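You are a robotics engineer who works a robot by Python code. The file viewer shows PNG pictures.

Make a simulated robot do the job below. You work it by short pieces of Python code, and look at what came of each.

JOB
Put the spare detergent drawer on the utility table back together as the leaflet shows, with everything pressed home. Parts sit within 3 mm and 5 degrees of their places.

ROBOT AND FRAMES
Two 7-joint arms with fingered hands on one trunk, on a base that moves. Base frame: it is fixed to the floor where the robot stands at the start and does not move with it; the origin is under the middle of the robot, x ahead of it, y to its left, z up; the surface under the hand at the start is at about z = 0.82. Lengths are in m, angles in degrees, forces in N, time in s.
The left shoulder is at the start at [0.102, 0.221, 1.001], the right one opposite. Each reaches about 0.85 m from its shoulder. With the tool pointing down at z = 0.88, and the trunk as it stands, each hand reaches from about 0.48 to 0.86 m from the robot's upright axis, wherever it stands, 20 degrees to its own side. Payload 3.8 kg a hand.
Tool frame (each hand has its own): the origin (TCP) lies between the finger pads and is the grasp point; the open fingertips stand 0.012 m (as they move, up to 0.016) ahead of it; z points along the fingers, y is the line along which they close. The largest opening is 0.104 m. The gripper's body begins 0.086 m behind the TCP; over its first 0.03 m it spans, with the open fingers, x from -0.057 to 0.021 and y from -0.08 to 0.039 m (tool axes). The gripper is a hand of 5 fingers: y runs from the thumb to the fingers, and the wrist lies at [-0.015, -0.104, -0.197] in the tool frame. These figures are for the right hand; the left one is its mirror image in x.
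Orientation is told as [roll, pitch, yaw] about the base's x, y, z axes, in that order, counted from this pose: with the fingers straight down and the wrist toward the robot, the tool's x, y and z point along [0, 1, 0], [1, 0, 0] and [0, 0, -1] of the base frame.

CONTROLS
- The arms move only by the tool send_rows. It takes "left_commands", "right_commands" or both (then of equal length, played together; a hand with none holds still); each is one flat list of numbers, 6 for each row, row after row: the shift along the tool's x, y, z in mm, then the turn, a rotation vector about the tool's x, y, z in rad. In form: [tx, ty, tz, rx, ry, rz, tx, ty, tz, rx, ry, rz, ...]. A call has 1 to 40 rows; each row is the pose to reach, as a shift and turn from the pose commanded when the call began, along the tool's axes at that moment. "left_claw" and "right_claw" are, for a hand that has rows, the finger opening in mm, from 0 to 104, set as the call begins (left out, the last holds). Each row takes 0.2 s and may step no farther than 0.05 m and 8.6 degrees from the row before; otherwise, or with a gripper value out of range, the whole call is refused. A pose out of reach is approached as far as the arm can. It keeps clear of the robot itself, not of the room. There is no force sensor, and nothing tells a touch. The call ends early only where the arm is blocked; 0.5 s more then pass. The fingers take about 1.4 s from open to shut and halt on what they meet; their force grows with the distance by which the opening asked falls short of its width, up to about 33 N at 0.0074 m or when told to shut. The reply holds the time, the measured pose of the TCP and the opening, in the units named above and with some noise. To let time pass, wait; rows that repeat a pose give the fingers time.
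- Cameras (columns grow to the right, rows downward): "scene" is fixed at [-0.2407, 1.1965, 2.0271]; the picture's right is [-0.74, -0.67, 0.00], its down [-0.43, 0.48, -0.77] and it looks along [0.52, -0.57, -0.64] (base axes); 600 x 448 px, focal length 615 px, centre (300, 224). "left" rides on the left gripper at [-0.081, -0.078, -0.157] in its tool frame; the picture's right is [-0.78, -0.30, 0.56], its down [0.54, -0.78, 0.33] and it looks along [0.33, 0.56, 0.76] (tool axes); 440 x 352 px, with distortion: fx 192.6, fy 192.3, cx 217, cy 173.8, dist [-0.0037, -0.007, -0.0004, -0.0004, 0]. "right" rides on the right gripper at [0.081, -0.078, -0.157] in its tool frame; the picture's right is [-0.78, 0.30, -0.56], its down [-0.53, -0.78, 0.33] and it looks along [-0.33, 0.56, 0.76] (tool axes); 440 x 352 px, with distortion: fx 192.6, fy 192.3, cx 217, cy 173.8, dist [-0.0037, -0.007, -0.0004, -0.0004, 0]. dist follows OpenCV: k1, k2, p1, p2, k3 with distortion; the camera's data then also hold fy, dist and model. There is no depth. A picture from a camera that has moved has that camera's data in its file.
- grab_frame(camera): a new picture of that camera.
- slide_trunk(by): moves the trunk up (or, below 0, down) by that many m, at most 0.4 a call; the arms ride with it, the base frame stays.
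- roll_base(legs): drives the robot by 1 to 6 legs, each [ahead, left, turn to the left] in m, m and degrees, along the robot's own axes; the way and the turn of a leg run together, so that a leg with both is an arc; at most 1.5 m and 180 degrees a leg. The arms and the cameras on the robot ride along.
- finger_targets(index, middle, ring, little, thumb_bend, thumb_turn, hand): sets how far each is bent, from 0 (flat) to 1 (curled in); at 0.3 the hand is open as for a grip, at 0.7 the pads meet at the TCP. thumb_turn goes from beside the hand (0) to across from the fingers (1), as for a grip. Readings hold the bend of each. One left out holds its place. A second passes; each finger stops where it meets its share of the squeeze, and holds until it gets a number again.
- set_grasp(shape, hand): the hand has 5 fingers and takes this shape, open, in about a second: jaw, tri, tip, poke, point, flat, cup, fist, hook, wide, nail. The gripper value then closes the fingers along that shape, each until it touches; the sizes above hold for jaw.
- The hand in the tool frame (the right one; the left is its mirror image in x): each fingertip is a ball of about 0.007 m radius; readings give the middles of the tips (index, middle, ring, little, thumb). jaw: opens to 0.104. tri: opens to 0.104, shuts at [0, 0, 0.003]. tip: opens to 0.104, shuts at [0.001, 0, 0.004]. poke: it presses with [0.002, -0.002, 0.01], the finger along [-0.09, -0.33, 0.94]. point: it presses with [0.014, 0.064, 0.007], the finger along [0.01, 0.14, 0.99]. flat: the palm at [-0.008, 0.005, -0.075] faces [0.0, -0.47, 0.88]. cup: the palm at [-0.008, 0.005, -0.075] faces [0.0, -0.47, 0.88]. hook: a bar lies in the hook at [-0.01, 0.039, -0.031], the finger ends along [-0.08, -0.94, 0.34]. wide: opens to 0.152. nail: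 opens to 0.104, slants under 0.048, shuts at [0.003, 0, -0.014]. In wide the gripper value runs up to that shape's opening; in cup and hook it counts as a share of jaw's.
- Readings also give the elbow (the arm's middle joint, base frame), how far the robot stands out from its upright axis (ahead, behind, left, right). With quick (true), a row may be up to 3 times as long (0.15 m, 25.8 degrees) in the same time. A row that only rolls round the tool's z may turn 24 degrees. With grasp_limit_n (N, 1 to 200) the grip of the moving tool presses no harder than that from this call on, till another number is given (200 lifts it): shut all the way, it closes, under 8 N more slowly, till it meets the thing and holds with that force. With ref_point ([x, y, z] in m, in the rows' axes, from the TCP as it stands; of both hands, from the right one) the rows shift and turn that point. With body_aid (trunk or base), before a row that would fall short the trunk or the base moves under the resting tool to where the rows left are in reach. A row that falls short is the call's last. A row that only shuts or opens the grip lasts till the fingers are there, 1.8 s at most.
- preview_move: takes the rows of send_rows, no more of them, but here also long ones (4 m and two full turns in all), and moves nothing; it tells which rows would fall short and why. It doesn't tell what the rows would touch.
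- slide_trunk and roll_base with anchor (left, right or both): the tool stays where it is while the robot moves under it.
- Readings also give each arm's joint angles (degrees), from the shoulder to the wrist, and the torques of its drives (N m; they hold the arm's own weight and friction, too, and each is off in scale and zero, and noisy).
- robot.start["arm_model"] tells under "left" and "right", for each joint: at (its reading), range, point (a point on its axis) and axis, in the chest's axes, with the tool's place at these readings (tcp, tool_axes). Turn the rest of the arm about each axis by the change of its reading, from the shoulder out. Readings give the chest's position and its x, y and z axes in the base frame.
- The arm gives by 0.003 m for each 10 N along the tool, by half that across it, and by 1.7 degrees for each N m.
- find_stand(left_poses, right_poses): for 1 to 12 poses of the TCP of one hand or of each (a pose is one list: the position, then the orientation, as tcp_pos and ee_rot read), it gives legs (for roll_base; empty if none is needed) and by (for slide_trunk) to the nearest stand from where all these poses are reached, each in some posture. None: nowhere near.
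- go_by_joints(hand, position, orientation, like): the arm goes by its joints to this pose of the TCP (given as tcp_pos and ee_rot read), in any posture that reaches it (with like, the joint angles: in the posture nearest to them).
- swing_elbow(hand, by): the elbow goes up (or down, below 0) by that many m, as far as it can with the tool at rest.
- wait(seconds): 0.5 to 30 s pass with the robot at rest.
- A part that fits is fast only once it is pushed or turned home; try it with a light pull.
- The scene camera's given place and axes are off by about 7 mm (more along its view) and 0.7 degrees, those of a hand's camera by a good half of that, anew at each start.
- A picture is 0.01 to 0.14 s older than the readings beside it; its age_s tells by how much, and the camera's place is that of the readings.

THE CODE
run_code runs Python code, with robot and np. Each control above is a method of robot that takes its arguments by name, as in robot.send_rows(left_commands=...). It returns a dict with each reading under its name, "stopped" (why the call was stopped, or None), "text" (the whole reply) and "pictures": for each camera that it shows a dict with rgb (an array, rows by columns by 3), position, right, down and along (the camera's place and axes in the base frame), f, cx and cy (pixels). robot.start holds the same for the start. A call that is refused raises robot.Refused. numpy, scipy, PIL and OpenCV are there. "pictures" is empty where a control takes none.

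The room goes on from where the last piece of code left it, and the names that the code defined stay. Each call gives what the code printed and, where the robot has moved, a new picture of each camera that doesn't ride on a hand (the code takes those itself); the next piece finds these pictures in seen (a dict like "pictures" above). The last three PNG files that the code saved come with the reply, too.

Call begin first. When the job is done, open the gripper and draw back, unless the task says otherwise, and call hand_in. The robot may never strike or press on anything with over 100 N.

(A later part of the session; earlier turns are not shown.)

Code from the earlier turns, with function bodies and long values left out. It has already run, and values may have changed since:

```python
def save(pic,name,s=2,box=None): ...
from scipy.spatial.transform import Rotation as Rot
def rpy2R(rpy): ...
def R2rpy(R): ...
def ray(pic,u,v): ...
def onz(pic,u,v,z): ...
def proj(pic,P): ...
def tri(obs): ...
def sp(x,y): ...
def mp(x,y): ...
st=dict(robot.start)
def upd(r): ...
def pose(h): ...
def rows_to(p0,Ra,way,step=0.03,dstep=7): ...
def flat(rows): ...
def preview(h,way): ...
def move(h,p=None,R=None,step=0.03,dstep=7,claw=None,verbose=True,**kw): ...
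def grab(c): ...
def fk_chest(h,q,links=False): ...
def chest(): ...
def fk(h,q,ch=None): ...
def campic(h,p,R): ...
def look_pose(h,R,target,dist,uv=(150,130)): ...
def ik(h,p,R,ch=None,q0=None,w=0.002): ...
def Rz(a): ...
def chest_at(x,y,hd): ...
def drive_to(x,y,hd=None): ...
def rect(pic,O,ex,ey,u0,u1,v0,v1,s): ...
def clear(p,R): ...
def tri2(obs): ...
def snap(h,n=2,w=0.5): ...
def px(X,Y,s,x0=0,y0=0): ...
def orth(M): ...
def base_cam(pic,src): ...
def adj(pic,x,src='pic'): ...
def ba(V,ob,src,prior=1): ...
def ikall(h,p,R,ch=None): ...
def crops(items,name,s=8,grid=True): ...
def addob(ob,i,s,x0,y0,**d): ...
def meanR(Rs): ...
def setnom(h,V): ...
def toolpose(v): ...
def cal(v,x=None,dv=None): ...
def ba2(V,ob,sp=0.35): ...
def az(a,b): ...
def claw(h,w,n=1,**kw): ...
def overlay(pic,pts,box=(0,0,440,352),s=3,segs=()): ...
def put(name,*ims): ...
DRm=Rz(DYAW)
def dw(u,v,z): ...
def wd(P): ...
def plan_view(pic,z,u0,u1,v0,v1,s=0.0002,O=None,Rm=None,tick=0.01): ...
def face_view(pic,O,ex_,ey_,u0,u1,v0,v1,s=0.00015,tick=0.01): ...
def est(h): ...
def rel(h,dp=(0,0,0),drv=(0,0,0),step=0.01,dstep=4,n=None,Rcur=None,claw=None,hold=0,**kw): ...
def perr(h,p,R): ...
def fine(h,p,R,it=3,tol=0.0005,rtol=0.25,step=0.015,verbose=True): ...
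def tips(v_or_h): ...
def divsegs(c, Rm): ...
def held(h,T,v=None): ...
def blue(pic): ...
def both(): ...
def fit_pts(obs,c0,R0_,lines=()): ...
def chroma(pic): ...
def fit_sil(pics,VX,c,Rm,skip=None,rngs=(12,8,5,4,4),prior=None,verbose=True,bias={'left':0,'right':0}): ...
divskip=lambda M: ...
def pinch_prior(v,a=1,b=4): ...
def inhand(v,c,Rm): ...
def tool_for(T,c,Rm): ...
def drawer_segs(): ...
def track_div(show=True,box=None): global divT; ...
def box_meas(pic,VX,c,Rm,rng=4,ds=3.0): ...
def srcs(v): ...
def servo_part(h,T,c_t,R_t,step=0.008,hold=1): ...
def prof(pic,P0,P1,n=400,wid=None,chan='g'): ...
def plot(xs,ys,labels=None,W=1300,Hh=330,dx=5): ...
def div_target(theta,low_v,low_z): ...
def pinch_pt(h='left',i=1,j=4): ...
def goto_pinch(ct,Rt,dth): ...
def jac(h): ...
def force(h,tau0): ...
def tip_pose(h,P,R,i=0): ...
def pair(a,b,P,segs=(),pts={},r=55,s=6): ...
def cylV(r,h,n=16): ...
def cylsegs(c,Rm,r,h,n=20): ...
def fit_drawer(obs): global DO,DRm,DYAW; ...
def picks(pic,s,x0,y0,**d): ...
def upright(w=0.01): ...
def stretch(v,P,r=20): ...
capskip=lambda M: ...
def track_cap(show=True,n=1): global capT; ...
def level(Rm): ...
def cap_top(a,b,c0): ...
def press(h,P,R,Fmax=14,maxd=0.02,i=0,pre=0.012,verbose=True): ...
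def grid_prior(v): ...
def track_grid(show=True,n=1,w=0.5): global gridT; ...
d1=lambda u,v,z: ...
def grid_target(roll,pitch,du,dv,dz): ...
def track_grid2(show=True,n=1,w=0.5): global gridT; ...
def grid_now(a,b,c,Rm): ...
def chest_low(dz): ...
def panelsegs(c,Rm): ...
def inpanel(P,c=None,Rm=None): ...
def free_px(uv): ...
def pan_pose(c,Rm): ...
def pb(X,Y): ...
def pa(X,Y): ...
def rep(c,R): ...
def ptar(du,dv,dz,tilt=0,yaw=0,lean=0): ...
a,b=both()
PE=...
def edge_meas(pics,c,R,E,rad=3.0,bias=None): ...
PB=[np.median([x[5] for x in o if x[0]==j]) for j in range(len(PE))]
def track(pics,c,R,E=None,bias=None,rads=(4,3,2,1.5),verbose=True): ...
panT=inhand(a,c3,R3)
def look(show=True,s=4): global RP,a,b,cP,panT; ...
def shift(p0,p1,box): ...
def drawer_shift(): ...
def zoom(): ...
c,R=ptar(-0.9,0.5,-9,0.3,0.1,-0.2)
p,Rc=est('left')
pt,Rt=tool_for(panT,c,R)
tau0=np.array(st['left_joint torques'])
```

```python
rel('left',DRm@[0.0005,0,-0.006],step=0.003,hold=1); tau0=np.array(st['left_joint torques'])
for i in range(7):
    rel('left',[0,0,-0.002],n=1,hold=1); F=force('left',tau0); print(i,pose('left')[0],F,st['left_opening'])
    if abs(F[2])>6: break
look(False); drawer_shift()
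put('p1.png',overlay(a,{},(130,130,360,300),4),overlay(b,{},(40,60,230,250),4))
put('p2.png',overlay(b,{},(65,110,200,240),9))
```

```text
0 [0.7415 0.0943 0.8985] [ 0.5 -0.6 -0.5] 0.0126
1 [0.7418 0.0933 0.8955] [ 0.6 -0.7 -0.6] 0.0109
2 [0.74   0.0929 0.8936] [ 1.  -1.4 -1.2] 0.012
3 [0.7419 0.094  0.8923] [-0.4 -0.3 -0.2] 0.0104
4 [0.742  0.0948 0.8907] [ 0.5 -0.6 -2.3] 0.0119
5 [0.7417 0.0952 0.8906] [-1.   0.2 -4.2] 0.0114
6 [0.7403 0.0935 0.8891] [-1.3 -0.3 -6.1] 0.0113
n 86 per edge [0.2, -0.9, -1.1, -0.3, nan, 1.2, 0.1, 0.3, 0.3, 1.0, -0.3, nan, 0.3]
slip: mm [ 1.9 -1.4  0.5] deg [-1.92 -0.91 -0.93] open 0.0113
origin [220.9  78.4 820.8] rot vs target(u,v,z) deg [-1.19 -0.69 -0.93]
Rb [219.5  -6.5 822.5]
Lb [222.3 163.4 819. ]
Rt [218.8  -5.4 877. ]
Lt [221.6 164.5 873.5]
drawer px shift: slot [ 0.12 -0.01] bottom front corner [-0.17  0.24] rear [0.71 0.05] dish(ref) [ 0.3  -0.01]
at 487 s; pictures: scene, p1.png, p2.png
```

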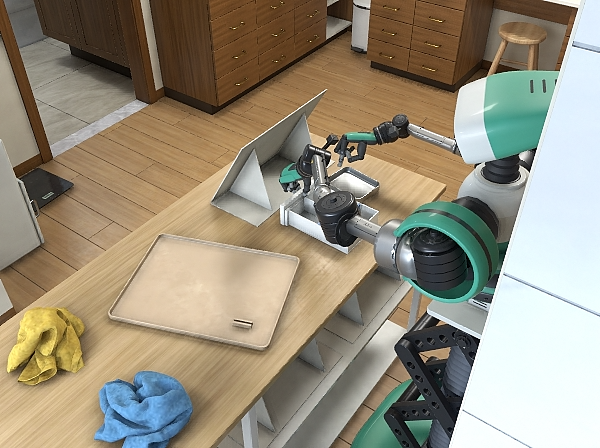

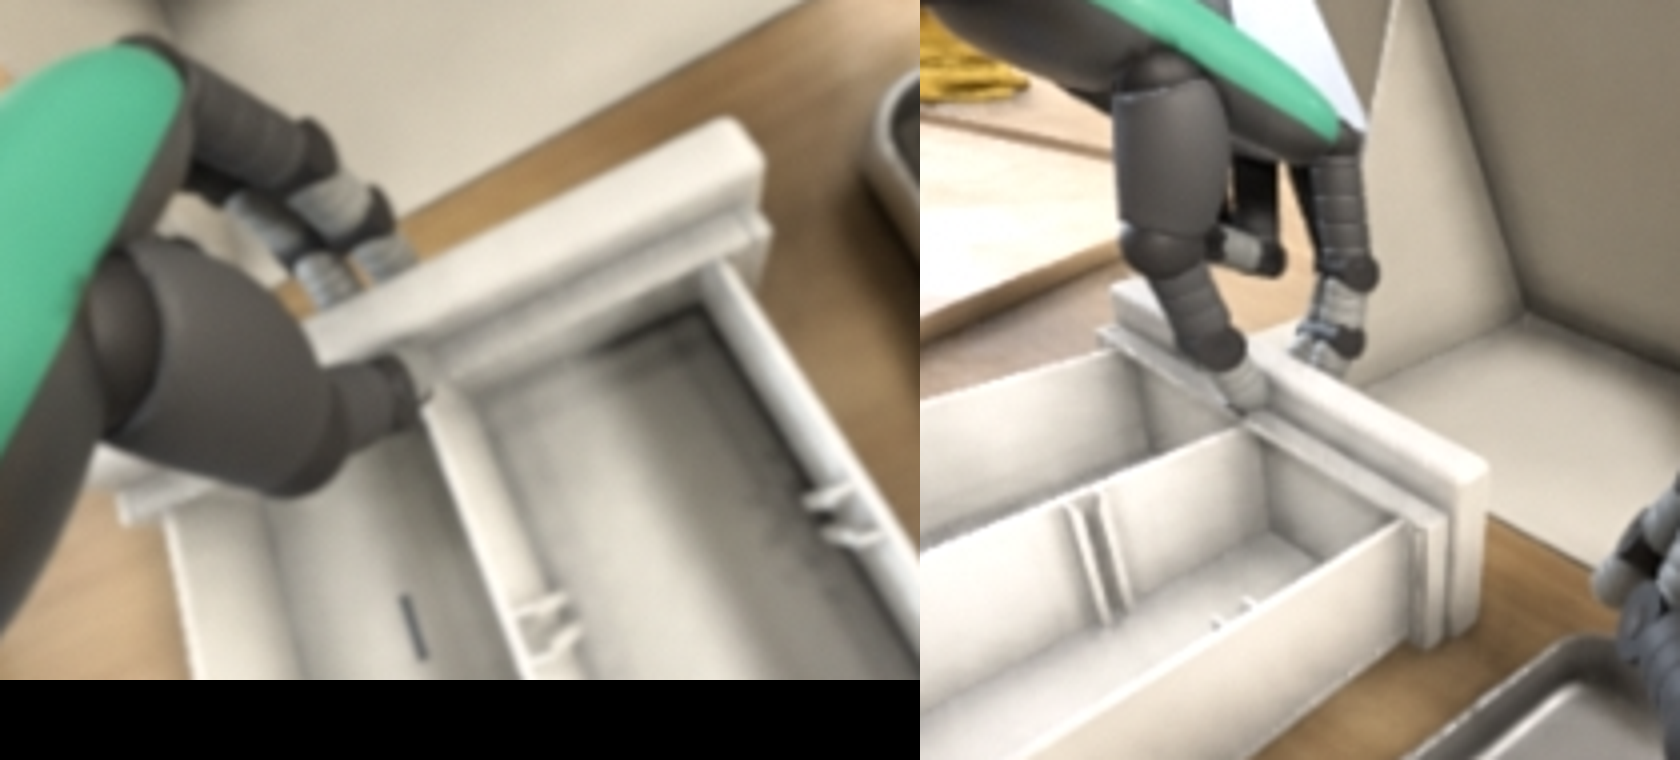

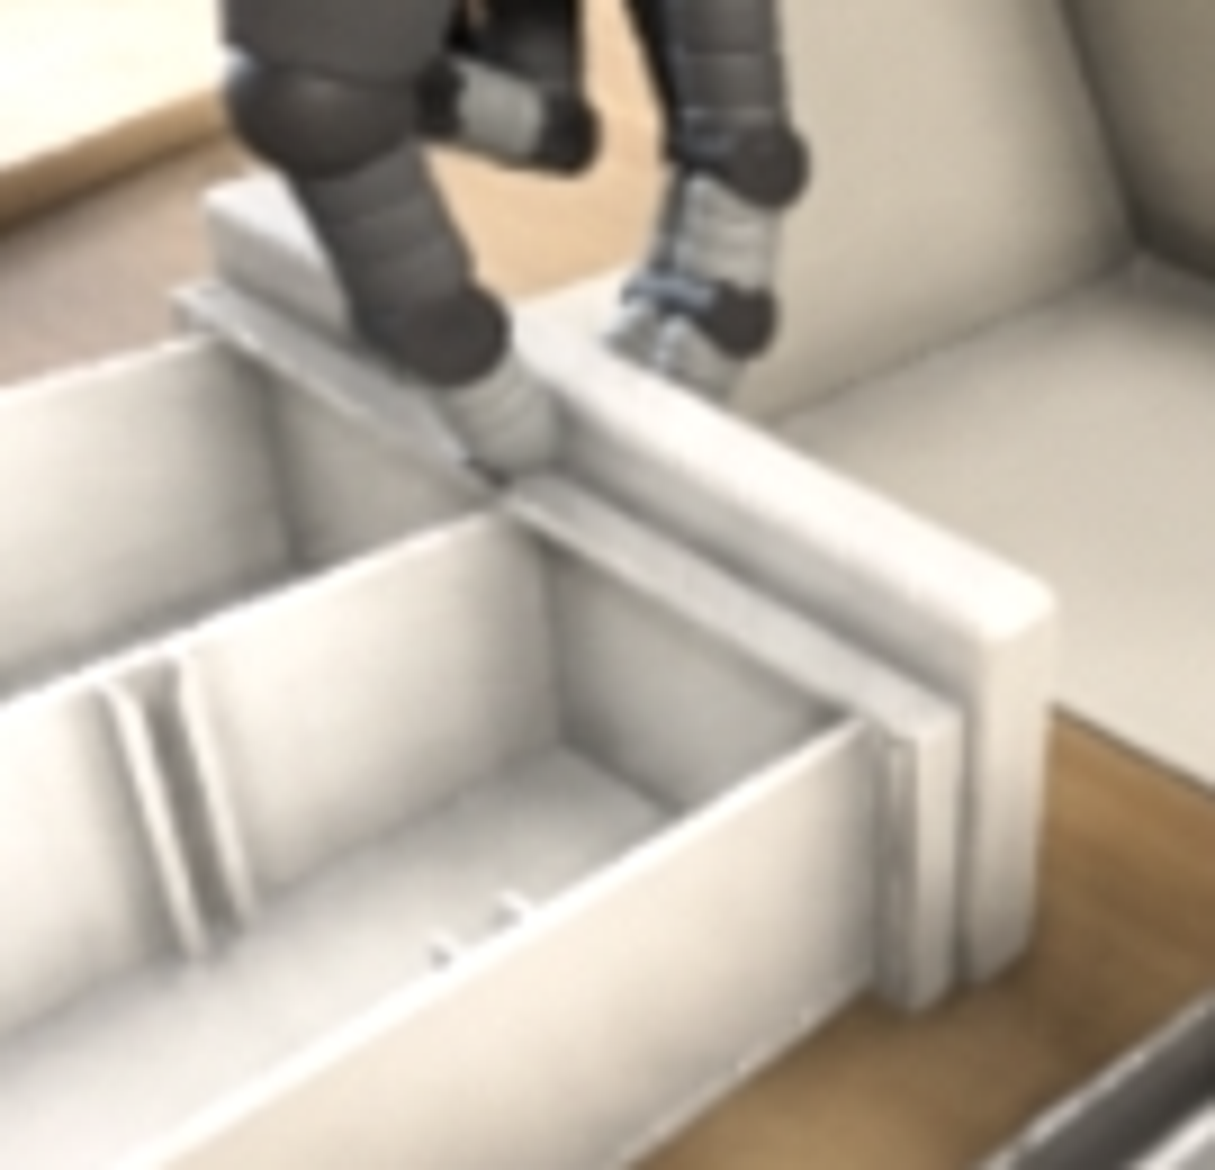

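```python
rel('left',[0,0,0.003],n=2,hold=1); print(force('left',tau0))
claw('left',32,n=4); print(st['left_opening'])
rel('left',[0,0,0.06],step=0.008,hold=1)
a,b=both(); drawer_shift()
put('p1.png',overlay(a,{},(100,100,400,352),3),overlay(b,{},(0,60,230,300),4))
put('p2.png',overlay(b,{},(65,110,200,240),9))
print(pose('left')[0],st['left_ee_rot'])
```

```text
[ 0.7 -0.6 -4.1]
0.0306
drawer px shift: slot [-0.05  0.09] bottom front corner [-0.93  0.11] rear [-0.05 -0.01] dish(ref) [ 0.01 -0.02]
[0.7412 0.0943 0.948 ] [-11.1, 3.5, 4.7]
at 492 s; pictures: scene, p1.png, p2.png
```

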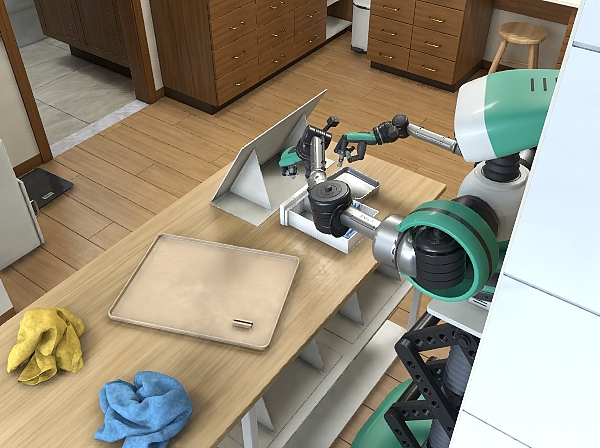

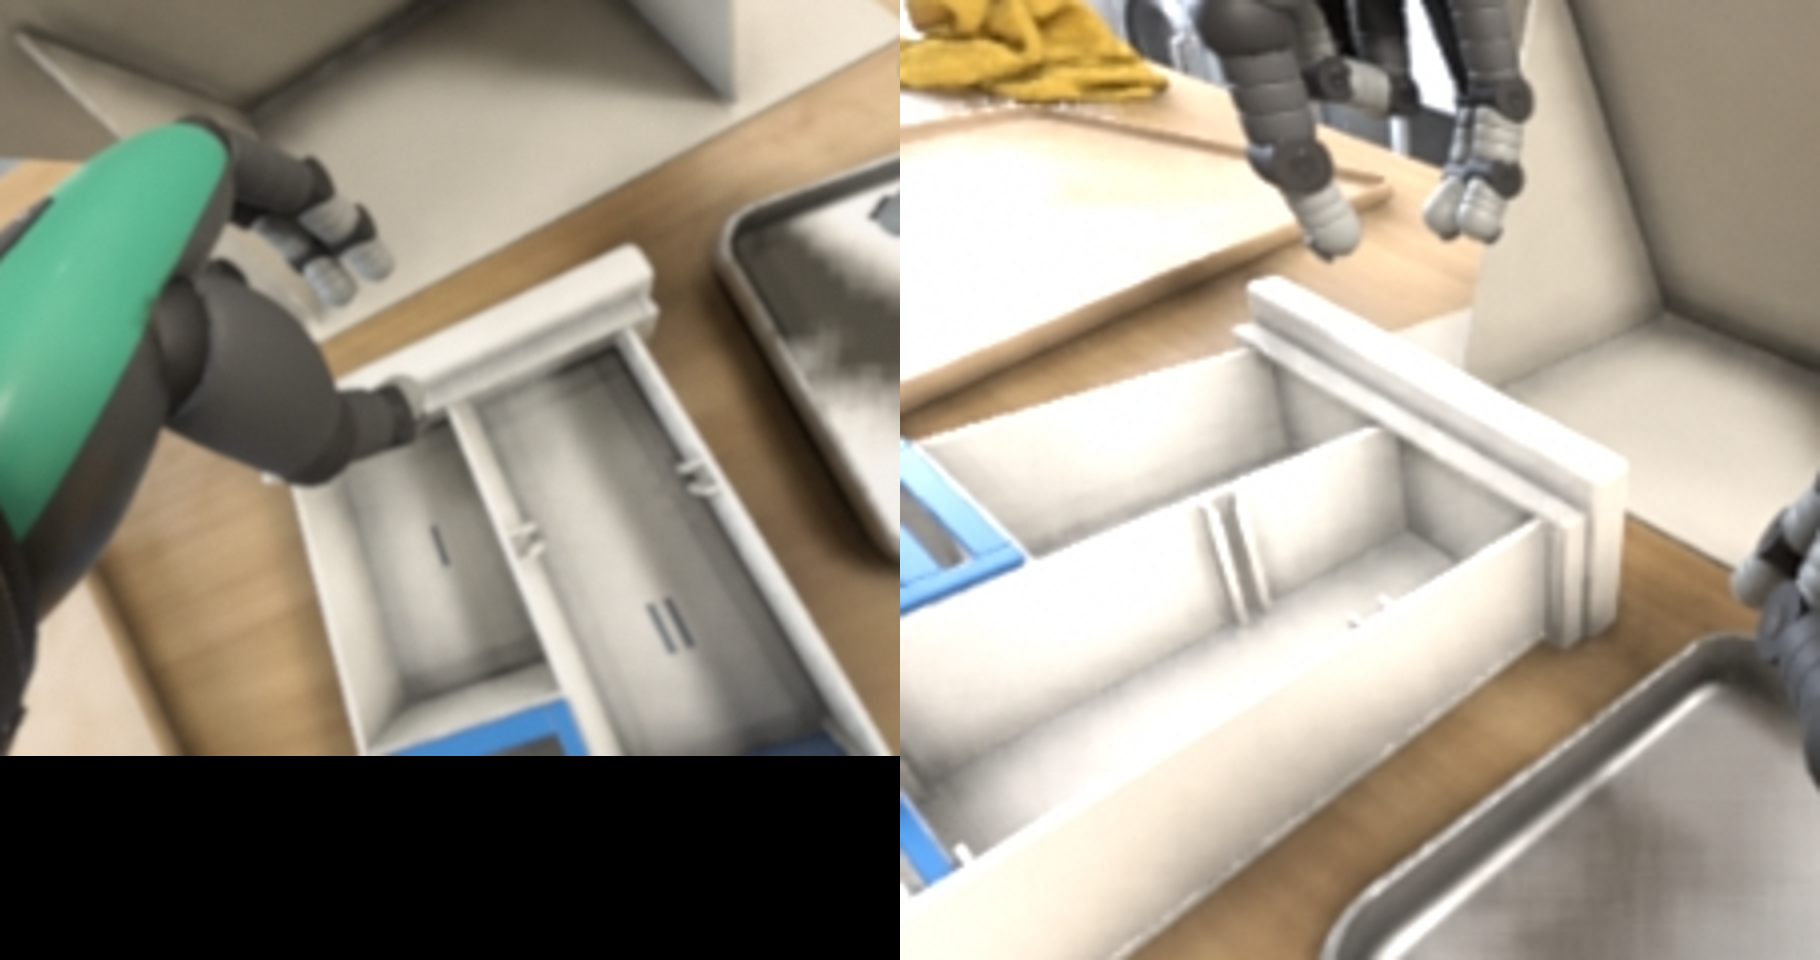

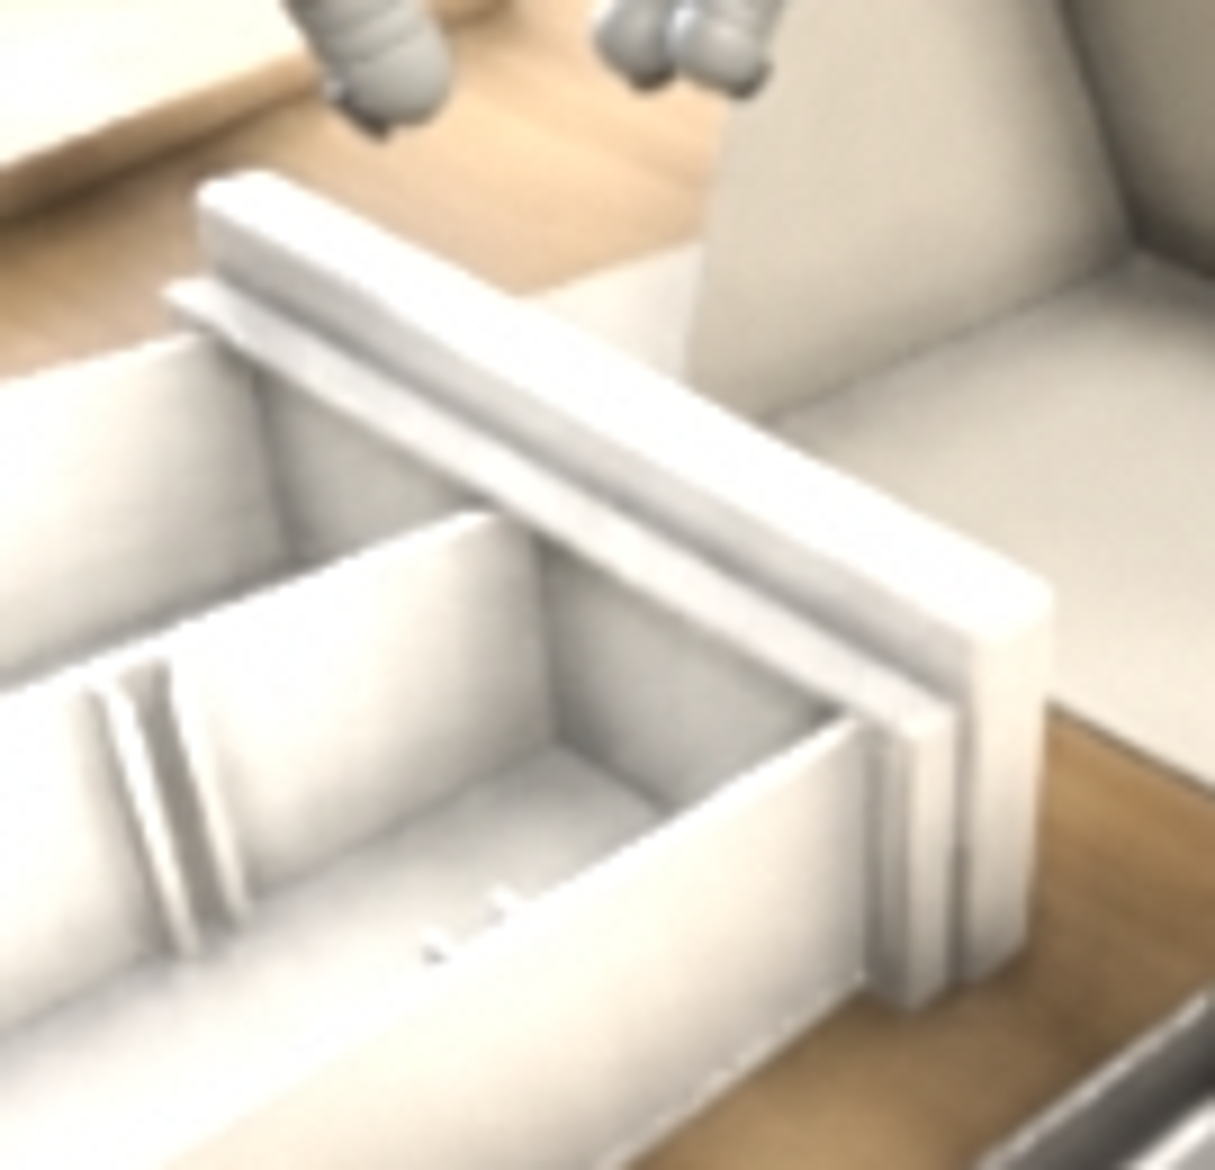

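```python
b_seat=b
PEb=[e for e in PE if e[0]=='b']; PBb=[x for e,x in zip(PE,PB) if e[0]=='b']
rel('left',[-0.01,0,0.02],step=0.01)
upd(robot.set_grasp(shape='poke',hand='left'))
Rp=rpy2R([-3,-21,4]) if True else None
Pc=dw(0.2255,0.0797,0.894)
p=tip_pose('left',Pc+[0,0,0.03],Rp,0); print(p, st['left_fingertips'])
print(preview('left',[(p,Rp),(p-[0,0,0.03],Rp)]))
print(st['left_elbow'] if 'left_elbow' in st else [k for k in st])
```

```text
[0.732  0.0943 0.9275] [[-0.0025, 0.005, 0.0058], [0.0085, -0.0027, -0.0446], [0.0253, -0.0067, -0.0532], [0.0382, -0.0085, -0.0561], [-0.0096, -0.0003, -0.0382]]
every row is in reach
left fingertips at the last pose, as now bent (base frame): [[0.741, 0.092, 0.894], [0.714, 0.104, 0.937], [0.707, 0.12, 0.942], [0.703, 0.133, 0.943], [0.721, 0.085, 0.932]]
[0.4061, 0.3807, 1.1775]
at 495 s; pictures: scene
```

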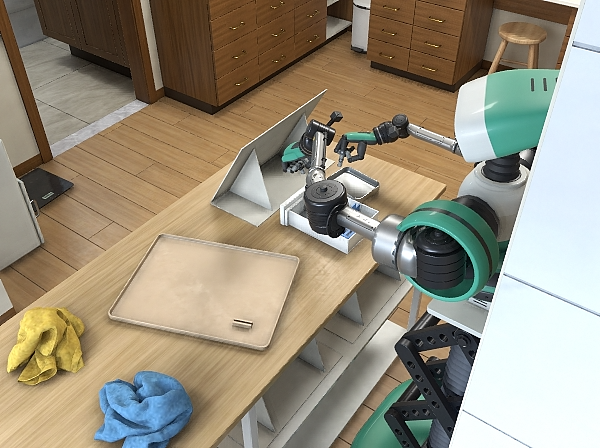

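```python
d=press('left',Pc,Rp,Fmax=15)
a,b=both(); put('p1.png',overlay(a,{},(100,100,400,352),3),overlay(b,{},(0,60,230,300),4))
print('panel shift px',shift(b_seat,b,(160,170,190,225)),shift(b_seat,b,(80,125,110,150)))
rel('left',[0,0,d],step=0.002); rel('left',[0,0,0.02],step=0.01)
a,b=both(); print('panel shift px after',shift(b_seat,b,(160,170,190,225)),shift(b_seat,b,(80,125,110,150))); drawer_shift()
```

```text
4 [-1.7 -0.7  8. ] [-0.003, -0.0009, 0.0021] [ 1.2 -0.3 -1.6]
6 [0.1 0.6 8.1] [-0.0011, 0.0005, 0.0029] [ 3.3 -1.3 -4.7]
8 [-0.5  0.5  7.8] [-0.0011, 0.0005, 0.0029] [ 2.2 -0.4 -6.5]
10 [-1.6  0.4  7.1] [-0.0011, 0.0005, 0.0029] [ 1.7 -1.4 -9.1]
12 [ 0.5 -0.8  8.2] [-0.0024, 0.0025, 0.003] [ -1.5   0.7 -10.5]
14 [ 0.7 -1.2  7.1] [-0.0026, 0.0003, 0.0035] [ -1.1  -0.9 -12.4]
16 [ 0.9 -1.3  7. ] [-0.0026, 0.0003, 0.0035] [ -2.4  -0.5 -15. ]
18 [ 0.2 -2.6  6.3] [-0.0026, 0.0003, 0.0035] [  0.8  -2.7 -20.1]
panel shift px [ 1.44 -0.  ] [ 2.12 -5.19]
panel shift px after [0.05 0.11] [-0.17  0.  ]
drawer px shift: slot [ 0.24 -0.12] bottom front corner [-1.55  0.17] rear [0.14 0.04] dish(ref) [0.03 0.03]
at 507 s; pictures: scene, p1.png
```

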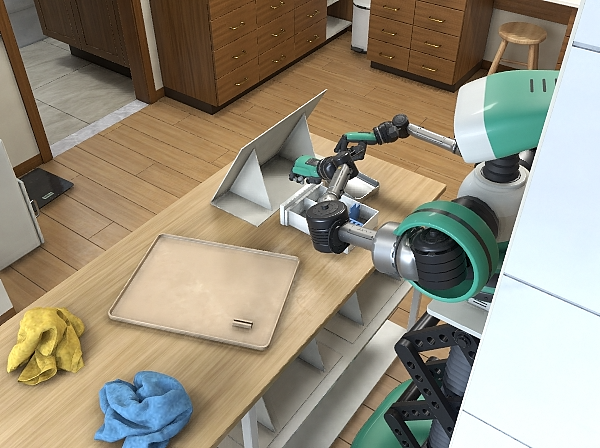

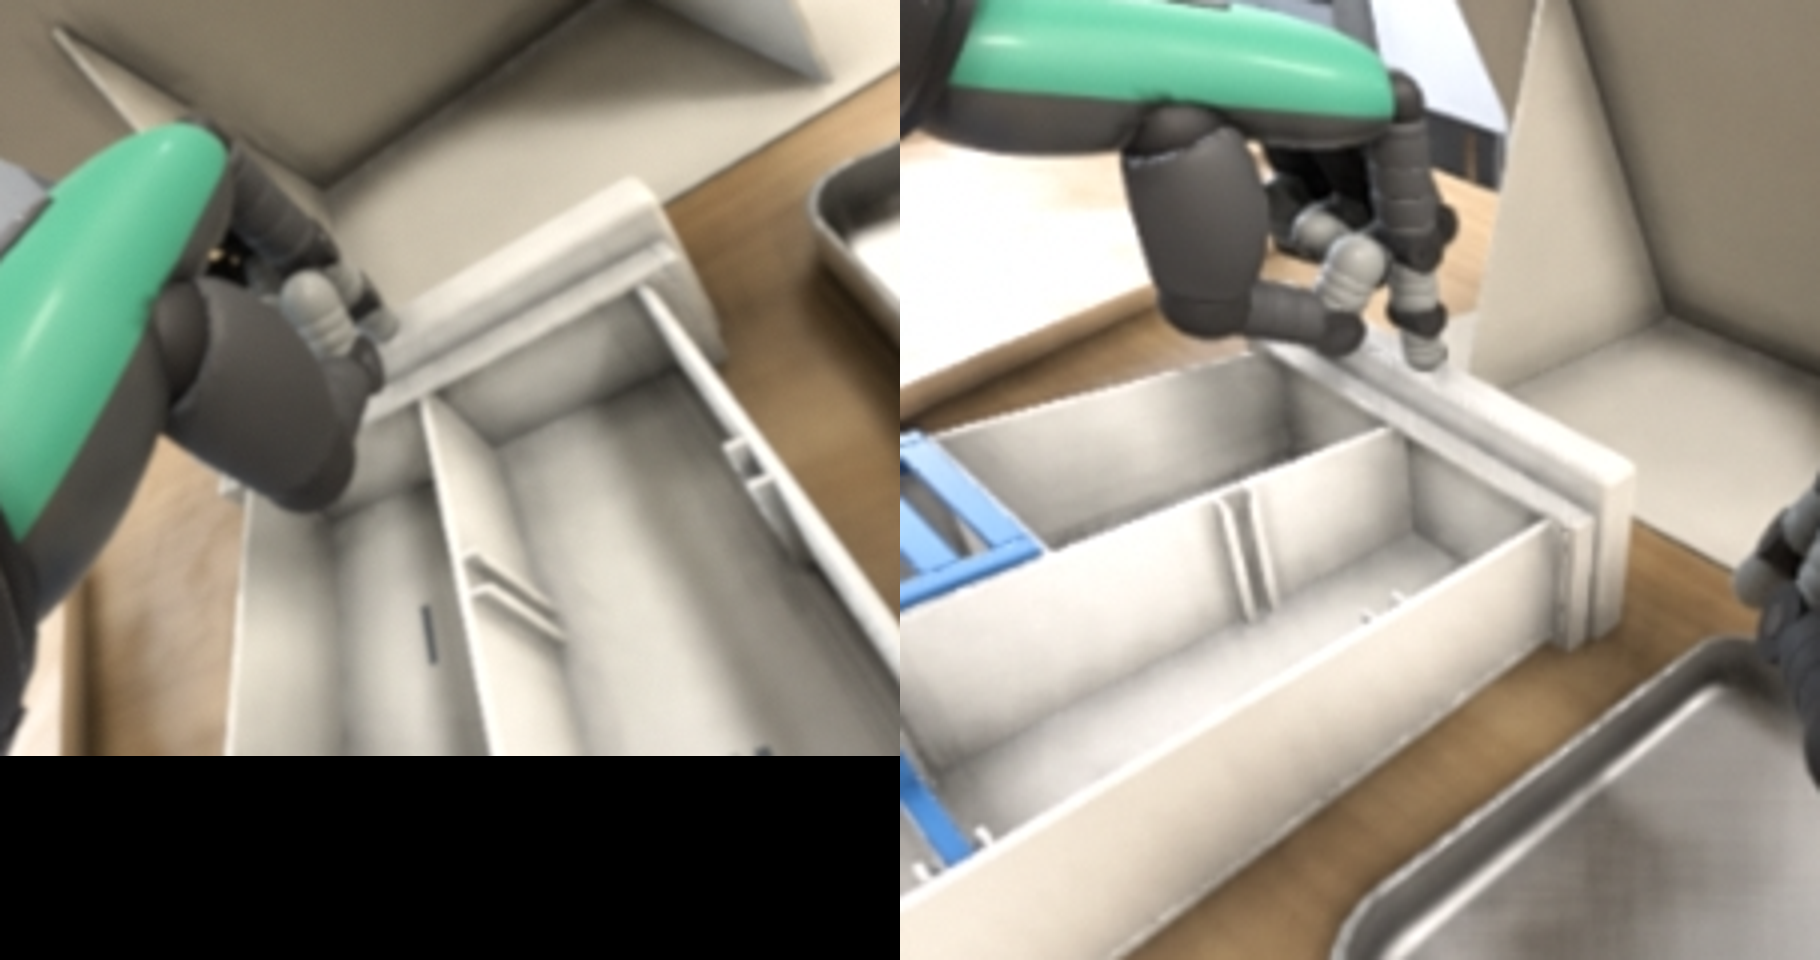

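```python
Rg=rpy2R([-11.1,3.5,4.7])
move('left',[0.735,0.0943,0.96],Rg,step=0.015,dstep=5)
upd(robot.set_grasp(shape='tri',hand='left')); claw('left',32,n=5)
fine('left',np.array([0.7412,0.0943,0.93]),Rg,it=2,tol=0.001)
a,b=both(); T=tips('left'); print({k:(wd(T[k])*1000).round(1) for k in T})
put('p1.png',overlay(a,{},(100,100,400,352),3),overlay(b,{},(0,60,230,300),4))
```

```text
left at [0.735  0.0942 0.9596] [-11.1   3.2   4.2] err mm [ 0.  -0.1 -0.4] deg 0.58 open 0.0001
left fine: target [0.7412 0.0943 0.93  ] left mm [ 0.1873 -0.2279  0.0612] deg [-0.1683 -0.3865 -0.0341] open 0.0311
{'i': array([250.8,  72.9, 925.5]), 'm': array([250.5,  91.1, 922.2]), 'r': array([223.2, 116.5, 979.5]), 'l': array([223. , 129.4, 984.9]), 'th': array([203.5,  80.9, 928.3])}
at 514 s; pictures: scene, p1.png
```

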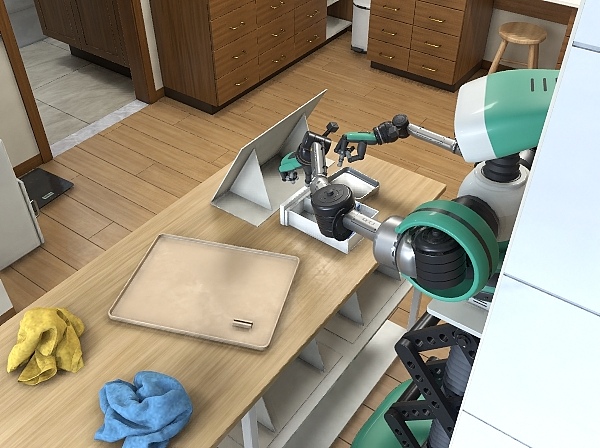

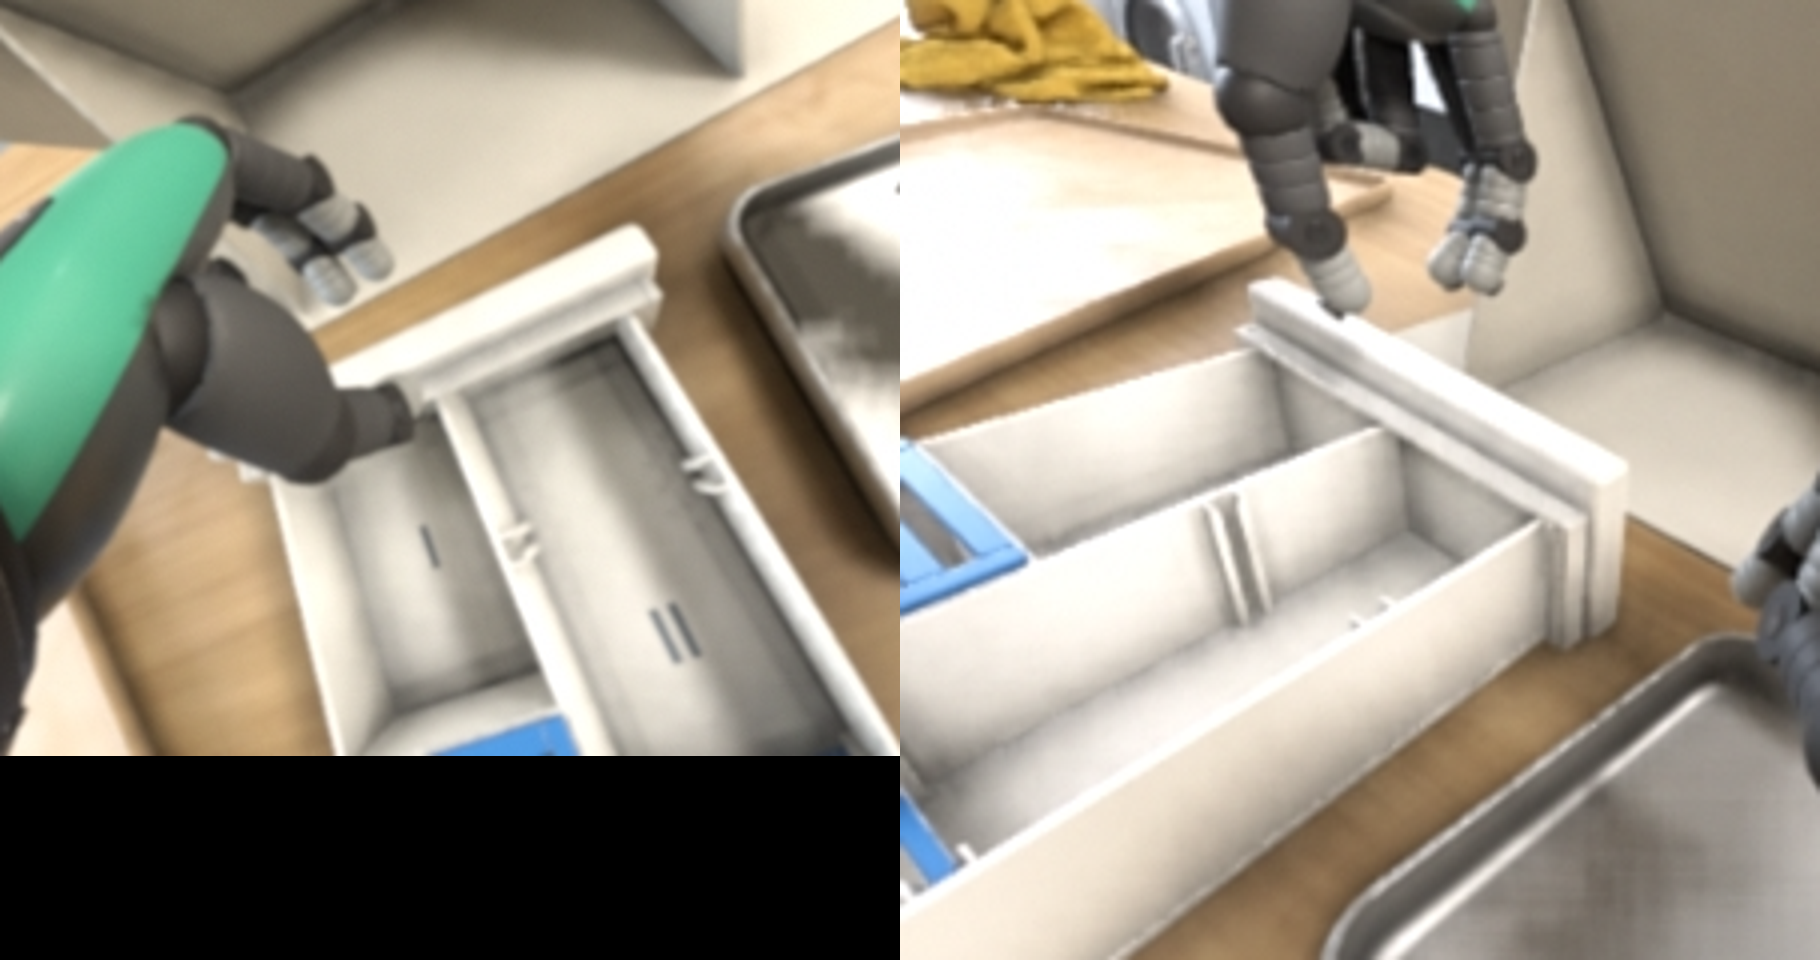

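```python
fine('left',np.array([0.7410,0.0943,0.8925]),Rg,it=2,tol=0.001,step=0.008)
claw('left',18,n=2,grasp_limit_n=12); claw('left',10.5,n=4,grasp_limit_n=12); print(st['left_opening'])
a,b=both(); b0=b; tau0=np.array(st['left_joint torques'])
boxes=dict(panel=(165,172,188,200),panel_bot=(163,205,188,226),wall=(135,190,158,205),slot=(70,180,100,215),grid=(2,175,35,205),dish=(180,215,215,245))
def shifts(p0,p1): print({k:tuple(shift(p0,p1,v)) for k,v in boxes.items()})
shifts(b_seat,b)
for i in range(2):
    rel('left',[0,0,0.003],n=2,hold=1); a,b=both(); print(pose('left')[0],force('left',tau0)); shifts(b0,b)
put('p1.png',overlay(b0,{},(0,110,210,270),4),overlay(b,{},(0,110,210,270),4))
put('p2.png',overlay(b0,{},(130,160,200,240),10),overlay(b,{},(130,160,200,240),10))
```

```text
left fine: target [0.741  0.0943 0.8925] left mm [-0.5564  0.3971  0.0439] deg [-0.1098  0.3234  0.0609] open 0.0311
0.0137
{'panel': (np.float64(1.14), np.float64(0.07)), 'panel_bot': (np.float64(0.29), np.float64(0.25)), 'wall': (np.float64(0.31), np.float64(0.17)), 'slot': (np.float64(1.11), np.float64(-0.26)), 'grid': (np.float64(1.93), np.float64(-0.57)), 'dish': (np.float64(0.01), np.float64(0.02))}
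[0.7413 0.0934 0.893 ] [ 0.7 -0.1  1.9]
{'panel': (np.float64(-0.06), np.float64(-0.18)), 'panel_bot': (np.float64(0.01), np.float64(-0.2)), 'wall': (np.float64(-0.21), np.float64(-0.46)), 'slot': (np.float64(-0.27), np.float64(0.03)), 'grid': (np.float64(-0.39), np.float64(-0.02)), 'dish': (np.float64(0.01), np.float64(0.07))}
[0.7436 0.0937 0.8977] [ 1.  -0.3  1.6]
{'panel': (np.float64(0.58), np.float64(-0.13)), 'panel_bot': (np.float64(0.37), np.float64(-0.05)), 'wall': (np.float64(0.19), np.float64(-2.34)), 'slot': (np.float64(0.49), np.float64(-2.09)), 'grid': (np.float64(0.46), np.float64(-1.68)), 'dish': (np.float64(0.01), np.float64(0.01))}
at 520 s; pictures: scene, p1.png, p2.png
```

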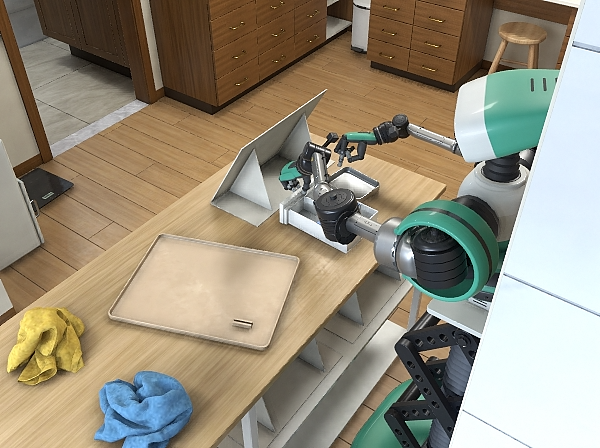

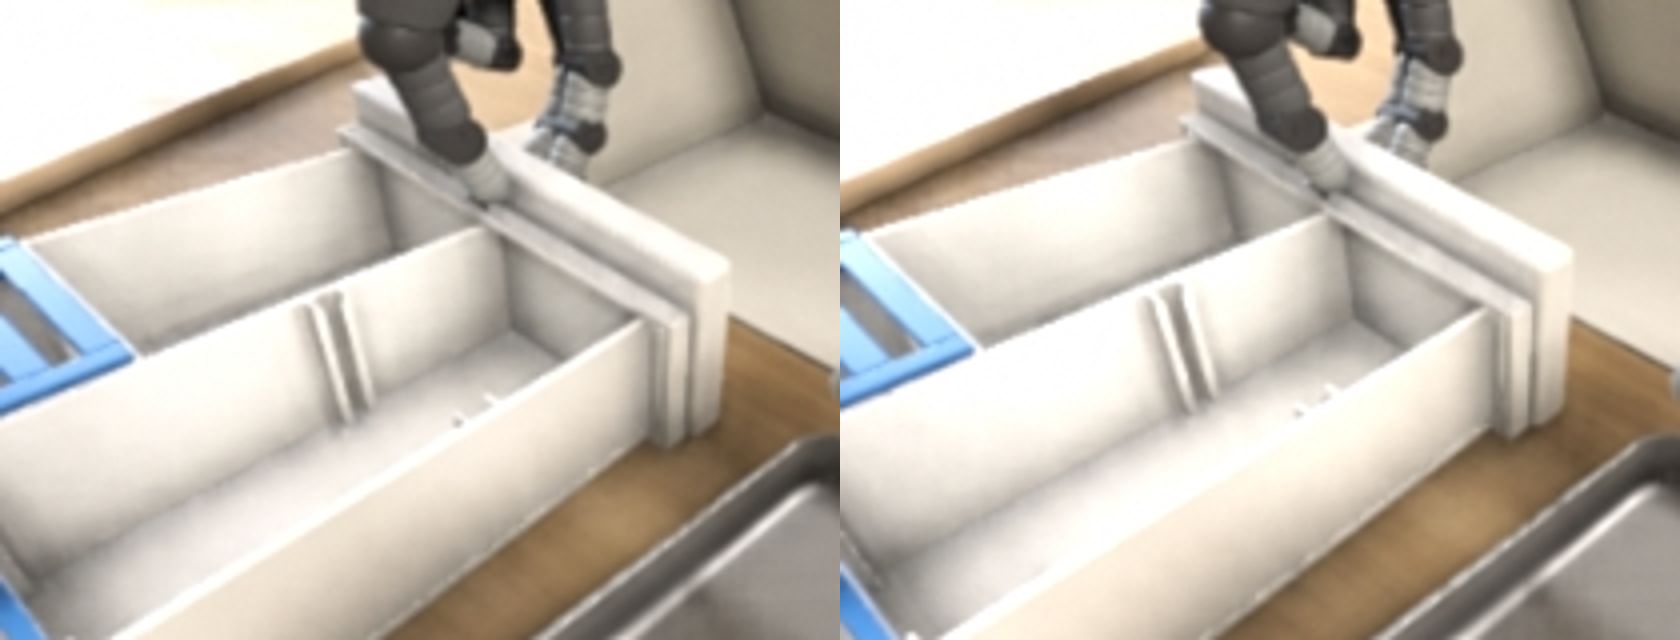

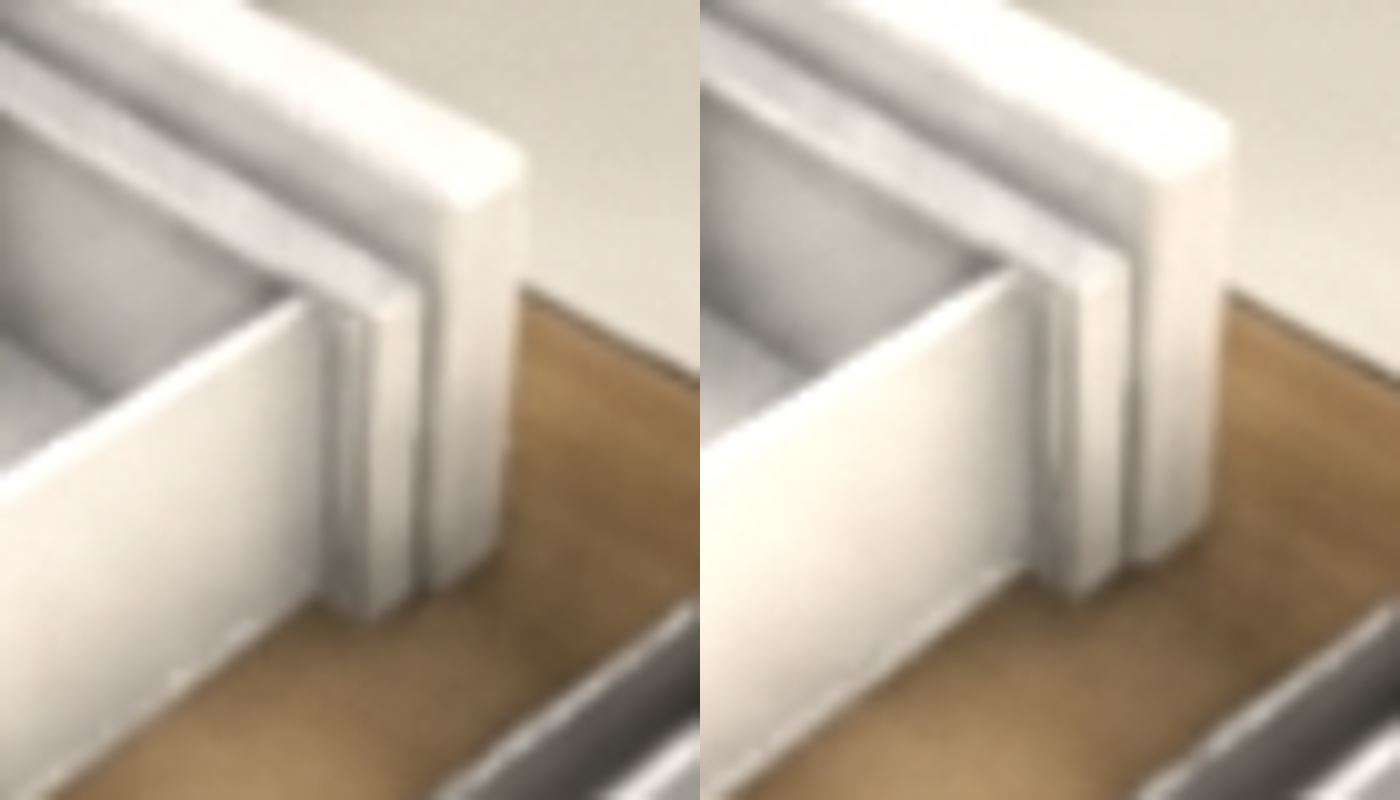

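```python
rel('left',[0,0,-0.0065],step=0.002,hold=1); print(pose('left')[0],force('left',tau0))
claw('left',32,n=4)
rel('left',[0,0,0.06],step=0.008,hold=1)
a,b=both(); shifts(b_seat,b)
move('left',[0.66,0.13,1.0],rpy2R([-11,3.5,4.7]),step=0.02)
a,b=both()
put('p1.png',overlay(a,{},(0,0,440,352),2.5),overlay(b,{},(0,60,230,352),3))
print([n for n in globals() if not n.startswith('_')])
```

```text
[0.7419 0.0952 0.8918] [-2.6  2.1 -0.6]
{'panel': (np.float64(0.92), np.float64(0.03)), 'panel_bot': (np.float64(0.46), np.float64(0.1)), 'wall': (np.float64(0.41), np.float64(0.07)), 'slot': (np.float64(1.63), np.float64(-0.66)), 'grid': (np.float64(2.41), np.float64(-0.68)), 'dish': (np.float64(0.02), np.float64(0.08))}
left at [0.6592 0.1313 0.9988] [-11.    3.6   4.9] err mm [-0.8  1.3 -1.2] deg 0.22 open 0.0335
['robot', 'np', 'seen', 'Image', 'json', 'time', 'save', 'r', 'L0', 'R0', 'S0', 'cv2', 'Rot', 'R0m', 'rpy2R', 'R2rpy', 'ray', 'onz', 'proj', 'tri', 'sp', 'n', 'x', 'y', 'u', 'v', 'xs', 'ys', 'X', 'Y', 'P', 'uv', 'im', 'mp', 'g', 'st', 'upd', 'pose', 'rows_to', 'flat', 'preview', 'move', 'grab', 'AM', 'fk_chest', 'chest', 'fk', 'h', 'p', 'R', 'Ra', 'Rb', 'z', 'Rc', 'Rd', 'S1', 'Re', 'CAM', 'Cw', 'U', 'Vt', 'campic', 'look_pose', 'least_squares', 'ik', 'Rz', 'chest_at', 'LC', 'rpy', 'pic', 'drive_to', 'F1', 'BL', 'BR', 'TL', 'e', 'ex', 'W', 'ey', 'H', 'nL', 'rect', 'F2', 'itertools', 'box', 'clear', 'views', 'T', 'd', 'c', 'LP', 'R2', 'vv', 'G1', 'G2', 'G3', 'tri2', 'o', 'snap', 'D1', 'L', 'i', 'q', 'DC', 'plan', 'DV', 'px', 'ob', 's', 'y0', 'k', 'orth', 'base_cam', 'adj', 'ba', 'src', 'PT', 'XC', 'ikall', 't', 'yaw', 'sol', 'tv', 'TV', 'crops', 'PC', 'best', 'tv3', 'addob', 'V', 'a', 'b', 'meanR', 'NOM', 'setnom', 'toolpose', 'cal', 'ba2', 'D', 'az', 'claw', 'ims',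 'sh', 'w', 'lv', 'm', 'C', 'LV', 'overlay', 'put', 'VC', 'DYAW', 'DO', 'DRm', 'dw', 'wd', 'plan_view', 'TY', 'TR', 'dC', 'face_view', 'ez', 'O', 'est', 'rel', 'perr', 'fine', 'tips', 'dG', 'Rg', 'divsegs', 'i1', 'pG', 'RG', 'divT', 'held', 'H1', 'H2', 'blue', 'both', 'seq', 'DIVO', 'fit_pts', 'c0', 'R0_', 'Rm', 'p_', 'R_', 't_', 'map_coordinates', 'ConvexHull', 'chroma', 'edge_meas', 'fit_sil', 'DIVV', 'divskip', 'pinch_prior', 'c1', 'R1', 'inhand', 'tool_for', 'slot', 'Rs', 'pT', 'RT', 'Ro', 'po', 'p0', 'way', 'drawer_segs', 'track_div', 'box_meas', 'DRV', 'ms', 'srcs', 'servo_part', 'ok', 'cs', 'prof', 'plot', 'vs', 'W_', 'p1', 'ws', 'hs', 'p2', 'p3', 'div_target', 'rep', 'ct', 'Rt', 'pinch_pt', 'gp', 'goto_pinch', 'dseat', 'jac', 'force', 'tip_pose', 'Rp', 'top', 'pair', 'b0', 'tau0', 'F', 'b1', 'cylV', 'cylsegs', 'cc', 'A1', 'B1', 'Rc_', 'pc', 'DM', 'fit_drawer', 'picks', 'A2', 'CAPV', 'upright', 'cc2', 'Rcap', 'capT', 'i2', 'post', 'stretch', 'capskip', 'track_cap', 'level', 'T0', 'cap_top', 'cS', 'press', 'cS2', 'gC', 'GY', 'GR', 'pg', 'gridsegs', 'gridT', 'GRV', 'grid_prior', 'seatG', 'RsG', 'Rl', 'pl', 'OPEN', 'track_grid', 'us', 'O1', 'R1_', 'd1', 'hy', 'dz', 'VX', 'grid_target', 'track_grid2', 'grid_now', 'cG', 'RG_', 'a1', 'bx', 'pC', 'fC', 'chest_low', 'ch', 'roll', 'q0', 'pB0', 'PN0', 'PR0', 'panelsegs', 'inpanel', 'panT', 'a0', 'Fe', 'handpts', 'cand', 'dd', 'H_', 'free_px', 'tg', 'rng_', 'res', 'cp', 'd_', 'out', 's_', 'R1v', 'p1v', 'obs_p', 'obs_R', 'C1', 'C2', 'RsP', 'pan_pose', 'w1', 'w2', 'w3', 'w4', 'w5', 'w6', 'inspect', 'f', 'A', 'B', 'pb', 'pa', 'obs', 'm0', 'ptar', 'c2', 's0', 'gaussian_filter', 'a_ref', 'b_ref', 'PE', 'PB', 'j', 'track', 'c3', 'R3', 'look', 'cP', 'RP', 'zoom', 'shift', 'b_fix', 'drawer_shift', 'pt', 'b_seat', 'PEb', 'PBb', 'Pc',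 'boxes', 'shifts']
at 527 s; pictures: scene, p1.png
```

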